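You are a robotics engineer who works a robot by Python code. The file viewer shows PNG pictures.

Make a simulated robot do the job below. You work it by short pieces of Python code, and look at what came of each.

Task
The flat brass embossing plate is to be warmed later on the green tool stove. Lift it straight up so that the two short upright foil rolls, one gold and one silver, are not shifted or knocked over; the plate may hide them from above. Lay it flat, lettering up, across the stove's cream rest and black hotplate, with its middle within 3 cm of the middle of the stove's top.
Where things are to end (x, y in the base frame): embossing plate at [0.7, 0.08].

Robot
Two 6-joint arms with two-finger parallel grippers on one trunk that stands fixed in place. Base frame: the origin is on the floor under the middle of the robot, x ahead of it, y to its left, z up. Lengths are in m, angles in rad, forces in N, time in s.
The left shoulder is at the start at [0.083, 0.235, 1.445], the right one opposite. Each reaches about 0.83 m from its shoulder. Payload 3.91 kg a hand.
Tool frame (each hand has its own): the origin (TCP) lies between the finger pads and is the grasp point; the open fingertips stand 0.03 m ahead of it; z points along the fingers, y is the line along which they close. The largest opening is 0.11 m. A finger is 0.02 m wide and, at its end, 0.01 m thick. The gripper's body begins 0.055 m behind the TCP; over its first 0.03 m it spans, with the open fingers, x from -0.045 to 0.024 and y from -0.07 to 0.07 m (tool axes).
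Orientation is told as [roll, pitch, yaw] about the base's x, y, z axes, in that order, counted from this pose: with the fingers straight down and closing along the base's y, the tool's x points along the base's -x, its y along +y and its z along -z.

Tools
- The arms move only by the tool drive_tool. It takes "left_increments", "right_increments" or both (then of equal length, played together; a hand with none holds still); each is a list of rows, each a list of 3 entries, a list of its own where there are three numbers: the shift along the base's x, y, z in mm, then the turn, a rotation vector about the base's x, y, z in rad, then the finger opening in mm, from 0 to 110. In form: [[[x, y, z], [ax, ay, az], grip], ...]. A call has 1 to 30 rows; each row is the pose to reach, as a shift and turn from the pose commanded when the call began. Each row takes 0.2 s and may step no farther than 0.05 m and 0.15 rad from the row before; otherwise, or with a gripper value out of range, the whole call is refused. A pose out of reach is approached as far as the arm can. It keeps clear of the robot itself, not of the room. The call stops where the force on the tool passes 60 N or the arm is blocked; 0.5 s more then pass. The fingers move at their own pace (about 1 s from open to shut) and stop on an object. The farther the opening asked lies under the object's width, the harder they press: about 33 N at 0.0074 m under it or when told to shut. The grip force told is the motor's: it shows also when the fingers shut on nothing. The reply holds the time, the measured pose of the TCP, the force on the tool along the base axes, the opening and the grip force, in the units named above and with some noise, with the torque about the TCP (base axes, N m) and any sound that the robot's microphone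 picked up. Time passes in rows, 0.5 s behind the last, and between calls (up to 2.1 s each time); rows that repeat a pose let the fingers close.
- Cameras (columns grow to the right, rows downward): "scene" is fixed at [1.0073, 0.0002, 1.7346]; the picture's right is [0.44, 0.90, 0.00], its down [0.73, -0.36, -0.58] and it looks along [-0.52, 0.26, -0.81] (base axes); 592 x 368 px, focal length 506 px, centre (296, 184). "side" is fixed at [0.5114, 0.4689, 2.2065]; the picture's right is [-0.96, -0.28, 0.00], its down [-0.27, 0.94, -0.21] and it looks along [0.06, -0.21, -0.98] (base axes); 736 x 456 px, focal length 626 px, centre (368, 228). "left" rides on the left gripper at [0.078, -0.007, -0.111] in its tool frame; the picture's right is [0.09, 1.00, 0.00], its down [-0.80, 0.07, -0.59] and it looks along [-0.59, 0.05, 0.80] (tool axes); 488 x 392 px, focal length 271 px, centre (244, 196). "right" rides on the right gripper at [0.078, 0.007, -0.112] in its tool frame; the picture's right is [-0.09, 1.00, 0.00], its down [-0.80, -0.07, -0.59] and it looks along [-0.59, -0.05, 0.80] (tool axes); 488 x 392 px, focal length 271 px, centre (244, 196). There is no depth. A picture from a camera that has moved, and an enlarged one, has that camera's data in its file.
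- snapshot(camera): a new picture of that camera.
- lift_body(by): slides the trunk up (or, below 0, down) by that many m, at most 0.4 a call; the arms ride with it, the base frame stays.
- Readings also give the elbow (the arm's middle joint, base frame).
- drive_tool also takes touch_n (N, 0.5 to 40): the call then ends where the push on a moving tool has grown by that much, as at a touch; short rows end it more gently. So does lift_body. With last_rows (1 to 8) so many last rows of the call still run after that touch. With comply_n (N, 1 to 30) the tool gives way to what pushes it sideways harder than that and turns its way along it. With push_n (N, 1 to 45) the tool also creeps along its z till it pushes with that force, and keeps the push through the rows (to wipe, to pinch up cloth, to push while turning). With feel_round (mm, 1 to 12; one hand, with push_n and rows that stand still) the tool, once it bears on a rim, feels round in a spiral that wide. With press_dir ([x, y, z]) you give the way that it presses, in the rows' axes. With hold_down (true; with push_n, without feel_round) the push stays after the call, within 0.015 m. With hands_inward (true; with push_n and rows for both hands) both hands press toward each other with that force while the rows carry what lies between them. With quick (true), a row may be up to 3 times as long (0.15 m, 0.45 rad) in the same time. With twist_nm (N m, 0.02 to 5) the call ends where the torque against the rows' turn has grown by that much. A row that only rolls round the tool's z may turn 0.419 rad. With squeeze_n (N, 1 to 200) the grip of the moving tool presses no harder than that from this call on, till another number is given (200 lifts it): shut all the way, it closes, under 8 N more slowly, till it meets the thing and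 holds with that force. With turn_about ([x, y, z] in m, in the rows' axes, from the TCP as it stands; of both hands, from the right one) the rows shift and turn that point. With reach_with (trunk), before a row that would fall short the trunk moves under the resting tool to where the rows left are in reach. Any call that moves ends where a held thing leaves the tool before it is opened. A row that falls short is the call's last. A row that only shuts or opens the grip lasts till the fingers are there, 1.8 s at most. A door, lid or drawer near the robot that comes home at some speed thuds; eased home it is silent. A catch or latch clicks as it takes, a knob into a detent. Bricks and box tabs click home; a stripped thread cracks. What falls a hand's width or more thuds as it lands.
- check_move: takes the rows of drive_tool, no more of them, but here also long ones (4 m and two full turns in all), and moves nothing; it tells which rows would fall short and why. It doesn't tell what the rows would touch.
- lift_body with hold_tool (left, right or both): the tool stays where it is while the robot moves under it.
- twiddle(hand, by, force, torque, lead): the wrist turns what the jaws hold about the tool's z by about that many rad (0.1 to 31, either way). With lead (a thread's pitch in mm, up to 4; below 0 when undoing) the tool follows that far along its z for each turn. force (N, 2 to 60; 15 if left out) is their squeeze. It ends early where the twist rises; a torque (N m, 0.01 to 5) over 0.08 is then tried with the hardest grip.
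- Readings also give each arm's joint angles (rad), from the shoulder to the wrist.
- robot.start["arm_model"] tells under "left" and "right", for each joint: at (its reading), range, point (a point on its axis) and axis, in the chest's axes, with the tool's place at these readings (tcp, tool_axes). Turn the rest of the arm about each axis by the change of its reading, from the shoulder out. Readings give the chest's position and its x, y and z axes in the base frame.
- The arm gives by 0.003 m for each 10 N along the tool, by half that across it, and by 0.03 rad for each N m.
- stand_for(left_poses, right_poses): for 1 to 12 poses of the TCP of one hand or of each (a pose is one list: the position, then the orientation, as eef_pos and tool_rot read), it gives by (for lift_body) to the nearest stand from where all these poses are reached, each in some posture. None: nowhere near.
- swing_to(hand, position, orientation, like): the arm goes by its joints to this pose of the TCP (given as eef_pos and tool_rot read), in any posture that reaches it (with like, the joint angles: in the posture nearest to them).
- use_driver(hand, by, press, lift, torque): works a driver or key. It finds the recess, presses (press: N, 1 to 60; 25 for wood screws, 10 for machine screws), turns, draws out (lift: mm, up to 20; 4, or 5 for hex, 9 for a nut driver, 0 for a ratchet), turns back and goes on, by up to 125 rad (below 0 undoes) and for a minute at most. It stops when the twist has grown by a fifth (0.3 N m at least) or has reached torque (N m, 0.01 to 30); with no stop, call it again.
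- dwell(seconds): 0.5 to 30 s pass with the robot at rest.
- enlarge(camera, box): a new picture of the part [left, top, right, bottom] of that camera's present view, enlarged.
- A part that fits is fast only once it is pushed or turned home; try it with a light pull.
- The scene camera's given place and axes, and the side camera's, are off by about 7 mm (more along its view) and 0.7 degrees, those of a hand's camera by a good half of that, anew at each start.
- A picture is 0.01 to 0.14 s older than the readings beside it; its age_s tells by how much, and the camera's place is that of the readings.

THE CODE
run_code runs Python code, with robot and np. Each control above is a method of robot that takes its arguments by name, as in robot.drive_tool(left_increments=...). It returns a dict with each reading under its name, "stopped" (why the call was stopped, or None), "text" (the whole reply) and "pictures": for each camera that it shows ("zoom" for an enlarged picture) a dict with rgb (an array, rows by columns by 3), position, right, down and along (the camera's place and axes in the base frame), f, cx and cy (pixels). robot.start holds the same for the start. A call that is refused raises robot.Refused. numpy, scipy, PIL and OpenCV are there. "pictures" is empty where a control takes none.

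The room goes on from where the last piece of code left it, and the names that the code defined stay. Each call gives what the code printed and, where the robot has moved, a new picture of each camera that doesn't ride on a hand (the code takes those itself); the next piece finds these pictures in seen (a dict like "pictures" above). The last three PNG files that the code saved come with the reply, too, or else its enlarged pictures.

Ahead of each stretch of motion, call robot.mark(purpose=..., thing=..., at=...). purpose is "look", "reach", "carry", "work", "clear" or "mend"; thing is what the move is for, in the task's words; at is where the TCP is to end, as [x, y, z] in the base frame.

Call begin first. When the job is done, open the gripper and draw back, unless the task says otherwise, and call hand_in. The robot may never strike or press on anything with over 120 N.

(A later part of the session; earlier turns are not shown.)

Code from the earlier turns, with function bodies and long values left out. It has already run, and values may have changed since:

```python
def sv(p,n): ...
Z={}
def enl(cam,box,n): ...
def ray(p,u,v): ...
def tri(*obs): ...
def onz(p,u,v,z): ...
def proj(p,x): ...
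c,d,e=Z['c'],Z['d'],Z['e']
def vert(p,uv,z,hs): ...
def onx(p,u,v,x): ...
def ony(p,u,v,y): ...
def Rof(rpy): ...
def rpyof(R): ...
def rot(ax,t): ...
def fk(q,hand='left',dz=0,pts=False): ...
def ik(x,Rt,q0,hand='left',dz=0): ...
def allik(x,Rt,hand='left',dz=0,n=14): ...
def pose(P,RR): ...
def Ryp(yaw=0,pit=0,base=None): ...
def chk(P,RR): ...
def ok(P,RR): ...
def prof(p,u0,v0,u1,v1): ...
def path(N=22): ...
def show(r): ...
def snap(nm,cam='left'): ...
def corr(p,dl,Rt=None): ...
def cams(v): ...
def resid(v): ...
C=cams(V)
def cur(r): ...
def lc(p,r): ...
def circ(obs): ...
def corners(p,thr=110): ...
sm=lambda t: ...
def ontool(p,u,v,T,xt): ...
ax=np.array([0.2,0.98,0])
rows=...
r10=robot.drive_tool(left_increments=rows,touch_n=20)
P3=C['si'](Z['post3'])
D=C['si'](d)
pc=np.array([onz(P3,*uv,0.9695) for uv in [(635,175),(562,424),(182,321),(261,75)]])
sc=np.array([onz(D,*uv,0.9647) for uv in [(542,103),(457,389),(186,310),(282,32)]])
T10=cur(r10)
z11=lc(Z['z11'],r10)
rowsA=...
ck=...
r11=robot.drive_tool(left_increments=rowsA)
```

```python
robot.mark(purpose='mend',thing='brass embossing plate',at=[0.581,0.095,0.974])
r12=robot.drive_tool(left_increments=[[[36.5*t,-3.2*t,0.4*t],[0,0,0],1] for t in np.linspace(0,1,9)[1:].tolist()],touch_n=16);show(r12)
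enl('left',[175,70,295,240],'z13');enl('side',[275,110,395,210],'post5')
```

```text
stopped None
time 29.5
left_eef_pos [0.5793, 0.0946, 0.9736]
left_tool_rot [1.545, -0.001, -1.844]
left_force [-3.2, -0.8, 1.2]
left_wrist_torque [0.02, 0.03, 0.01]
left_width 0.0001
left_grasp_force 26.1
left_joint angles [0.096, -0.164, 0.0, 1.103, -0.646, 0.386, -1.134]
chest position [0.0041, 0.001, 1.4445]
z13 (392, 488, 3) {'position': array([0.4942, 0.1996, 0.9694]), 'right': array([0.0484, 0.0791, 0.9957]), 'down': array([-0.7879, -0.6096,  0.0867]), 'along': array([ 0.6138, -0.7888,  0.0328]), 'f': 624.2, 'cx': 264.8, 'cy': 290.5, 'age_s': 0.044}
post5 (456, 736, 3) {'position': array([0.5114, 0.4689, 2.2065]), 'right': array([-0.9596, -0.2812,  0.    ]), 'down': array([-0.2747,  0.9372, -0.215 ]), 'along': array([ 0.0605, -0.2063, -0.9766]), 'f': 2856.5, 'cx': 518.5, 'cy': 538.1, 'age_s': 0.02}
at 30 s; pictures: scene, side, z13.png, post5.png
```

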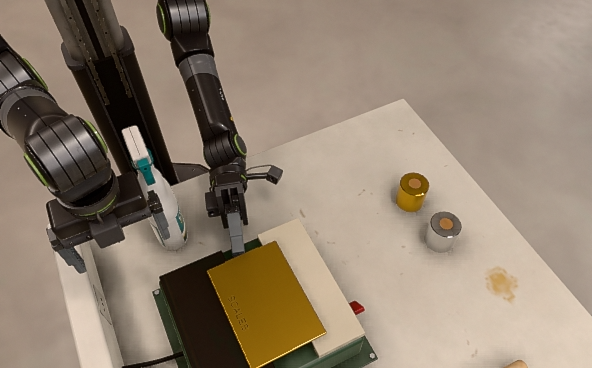

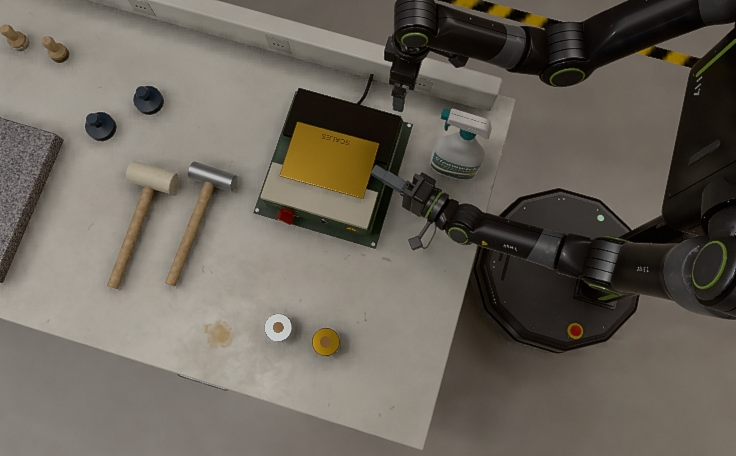

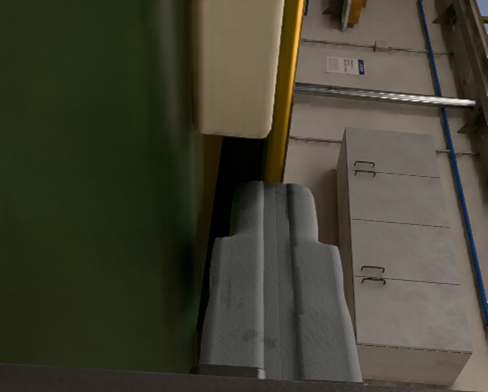

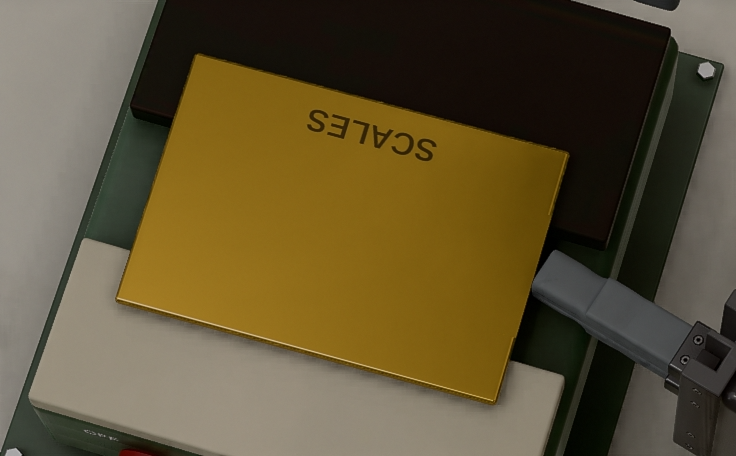

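```python
P5=C['si'](Z['post5'])
pc=np.array([onz(P5,*uv,0.9695) for uv in [(569,152),(495,402),(116,298),(196,54)]]);print(pc,pc.mean(0),pc.mean(0)-sc.mean(0))
assert np.linalg.norm((pc.mean(0)-sc.mean(0))[:2])<0.02
rows=[[list(map(float,s_)),[0,0,0],g_] for s_,g_ in [((-5,1,0),1),((-15,4,3),1),((-28,11,12),1),((-40,23,27),1),((-50,39,46),25),((-57,56,65),50),((-62,71,81),75),((-65,81,92),100),((-66,85,96),110)]]
ck=robot.check_move(left_increments=rows)['text'];print(ck);assert 'every row' in ck
robot.mark(purpose='clear',thing='brass embossing plate',at=[0.514,0.18,1.07])
r13=robot.drive_tool(left_increments=rows);print(r13['text'])
enl('side',[240,75,425,255],'fin1');enl('side',[250,280,385,395],'fin2');enl('scene',[145,200,385,368],'fin3')
```

```text
[[0.6139 0.0298 0.9695]
 [0.6122 0.1528 0.9695]
 [0.7904 0.1554 0.9695]
 [0.7921 0.0334 0.9695]] [0.7022 0.0928 0.9695] [0.002  0.0097 0.0048]
every row is in reach
time: 31.7
left_eef_pos: [0.5131, 0.1821, 1.072]
left_tool_rot: [1.545, -0.001, -1.84]
left_force: [0.8, -0.1, -0.4]
left_wrist_torque: [-0.02, -0.03, -0.03]
left_width: 0.1098
left_grasp_force: 0.0
left_joint angles: [-0.182, -0.051, 0.0, 1.749, -1.693, 0.323, 0.073]
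left_elbow: [0.0381, 0.2179, 1.0972]
right_eef_pos: [0.5893, -0.0689, 1.1144]
right_tool_rot: [-0.001, 0.002, -0.001]
right_force: [0.4, -0.2, 0.6]
right_wrist_torque: [0.0, 0.0, 0.02]
right_width: 0.1101
right_grasp_force: 0.0
right_joint angles: [0.756, -0.195, 0.0, 1.278, -0.091, -2.004, 0.262]
right_elbow: [0.323, -0.1394, 1.2033]
left joints allow a turn about the tool's z of: [3.142, -2.967]
trunk travel left (down, up): [-0.94, 0.0]
chest position: [0.0048, 0.0002, 1.4455]
chest axes: [[1.0, 0.0, -0.0035], [0.0, 1.0, -0.0007], [0.0035, 0.0007, 1.0]]
fin1 (456, 736, 3) {'position': array([0.5114, 0.4689, 2.2065]), 'right': array([-0.9596, -0.2812,  0.    ]), 'down': array([-0.2747,  0.9372, -0.215 ]), 'along': array([ 0.0605, -0.2063, -0.9766]), 'f': 1586.9, 'cx': 457.9, 'cy': 387.6, 'age_s': 0.023}
fin2 (456, 736, 3) {'position': array([0.5114, 0.4689, 2.2065]), 'right': array([-0.9596, -0.2812,  0.    ]), 'down': array([-0.2747,  0.9372, -0.215 ]), 'along': array([ 0.0605, -0.2063, -0.9766]), 'f': 2483.9, 'cx': 568.2, 'cy': -206.2, 'age_s': 0.023}
fin3 (368, 592, 3) {'position': array([1.0073, 0.0002, 1.7346]), 'right': array([0.4415, 0.8973, 0.    ]), 'down': array([ 0.7293, -0.3588, -0.5826]), 'along': array([-0.5228,  0.2572, -0.8127]), 'f': 1107.4, 'cx': 363.9, 'cy': -35.0, 'age_s': 0.032}
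at 32 s; pictures: scene, side, fin1.png, fin2.png, fin3.png
```

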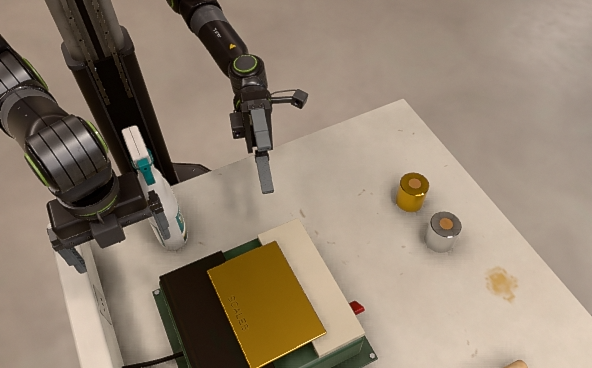

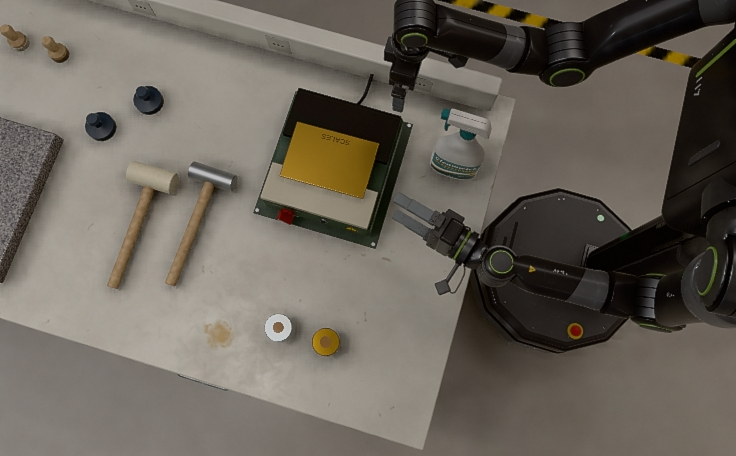

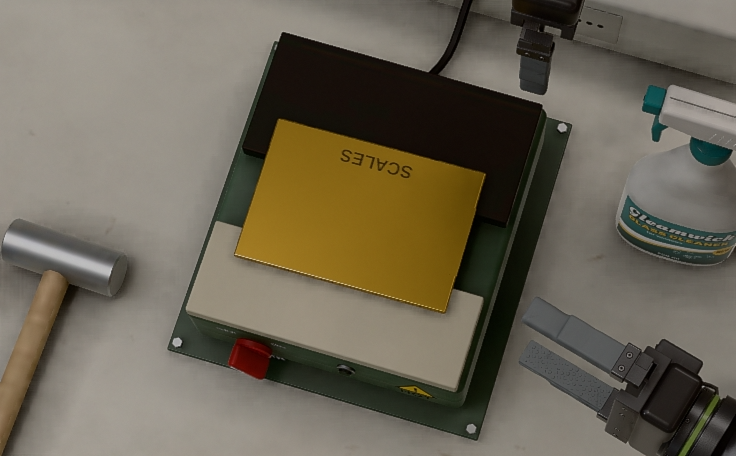

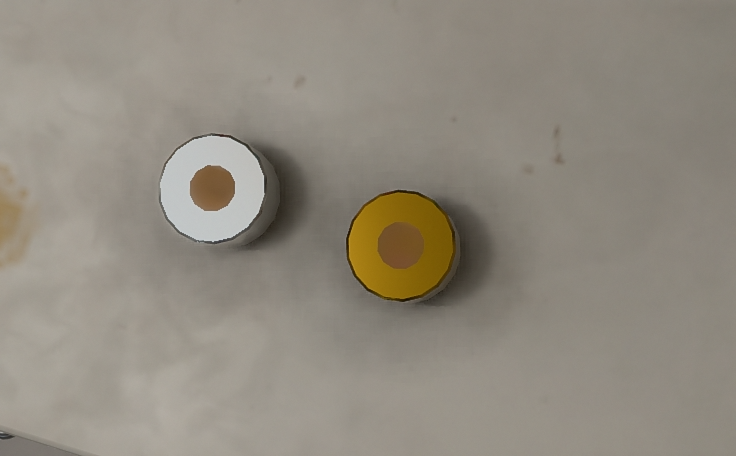

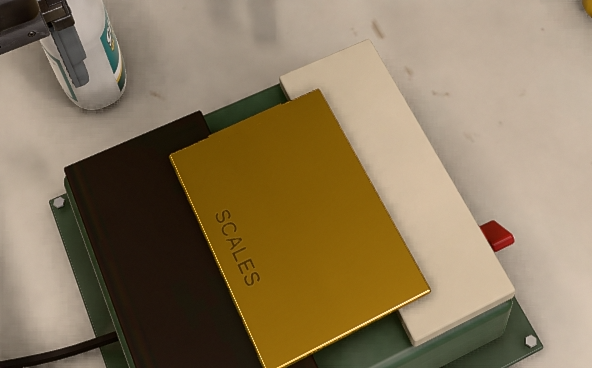

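Request:
hand_in()

```text
Handed in.
```

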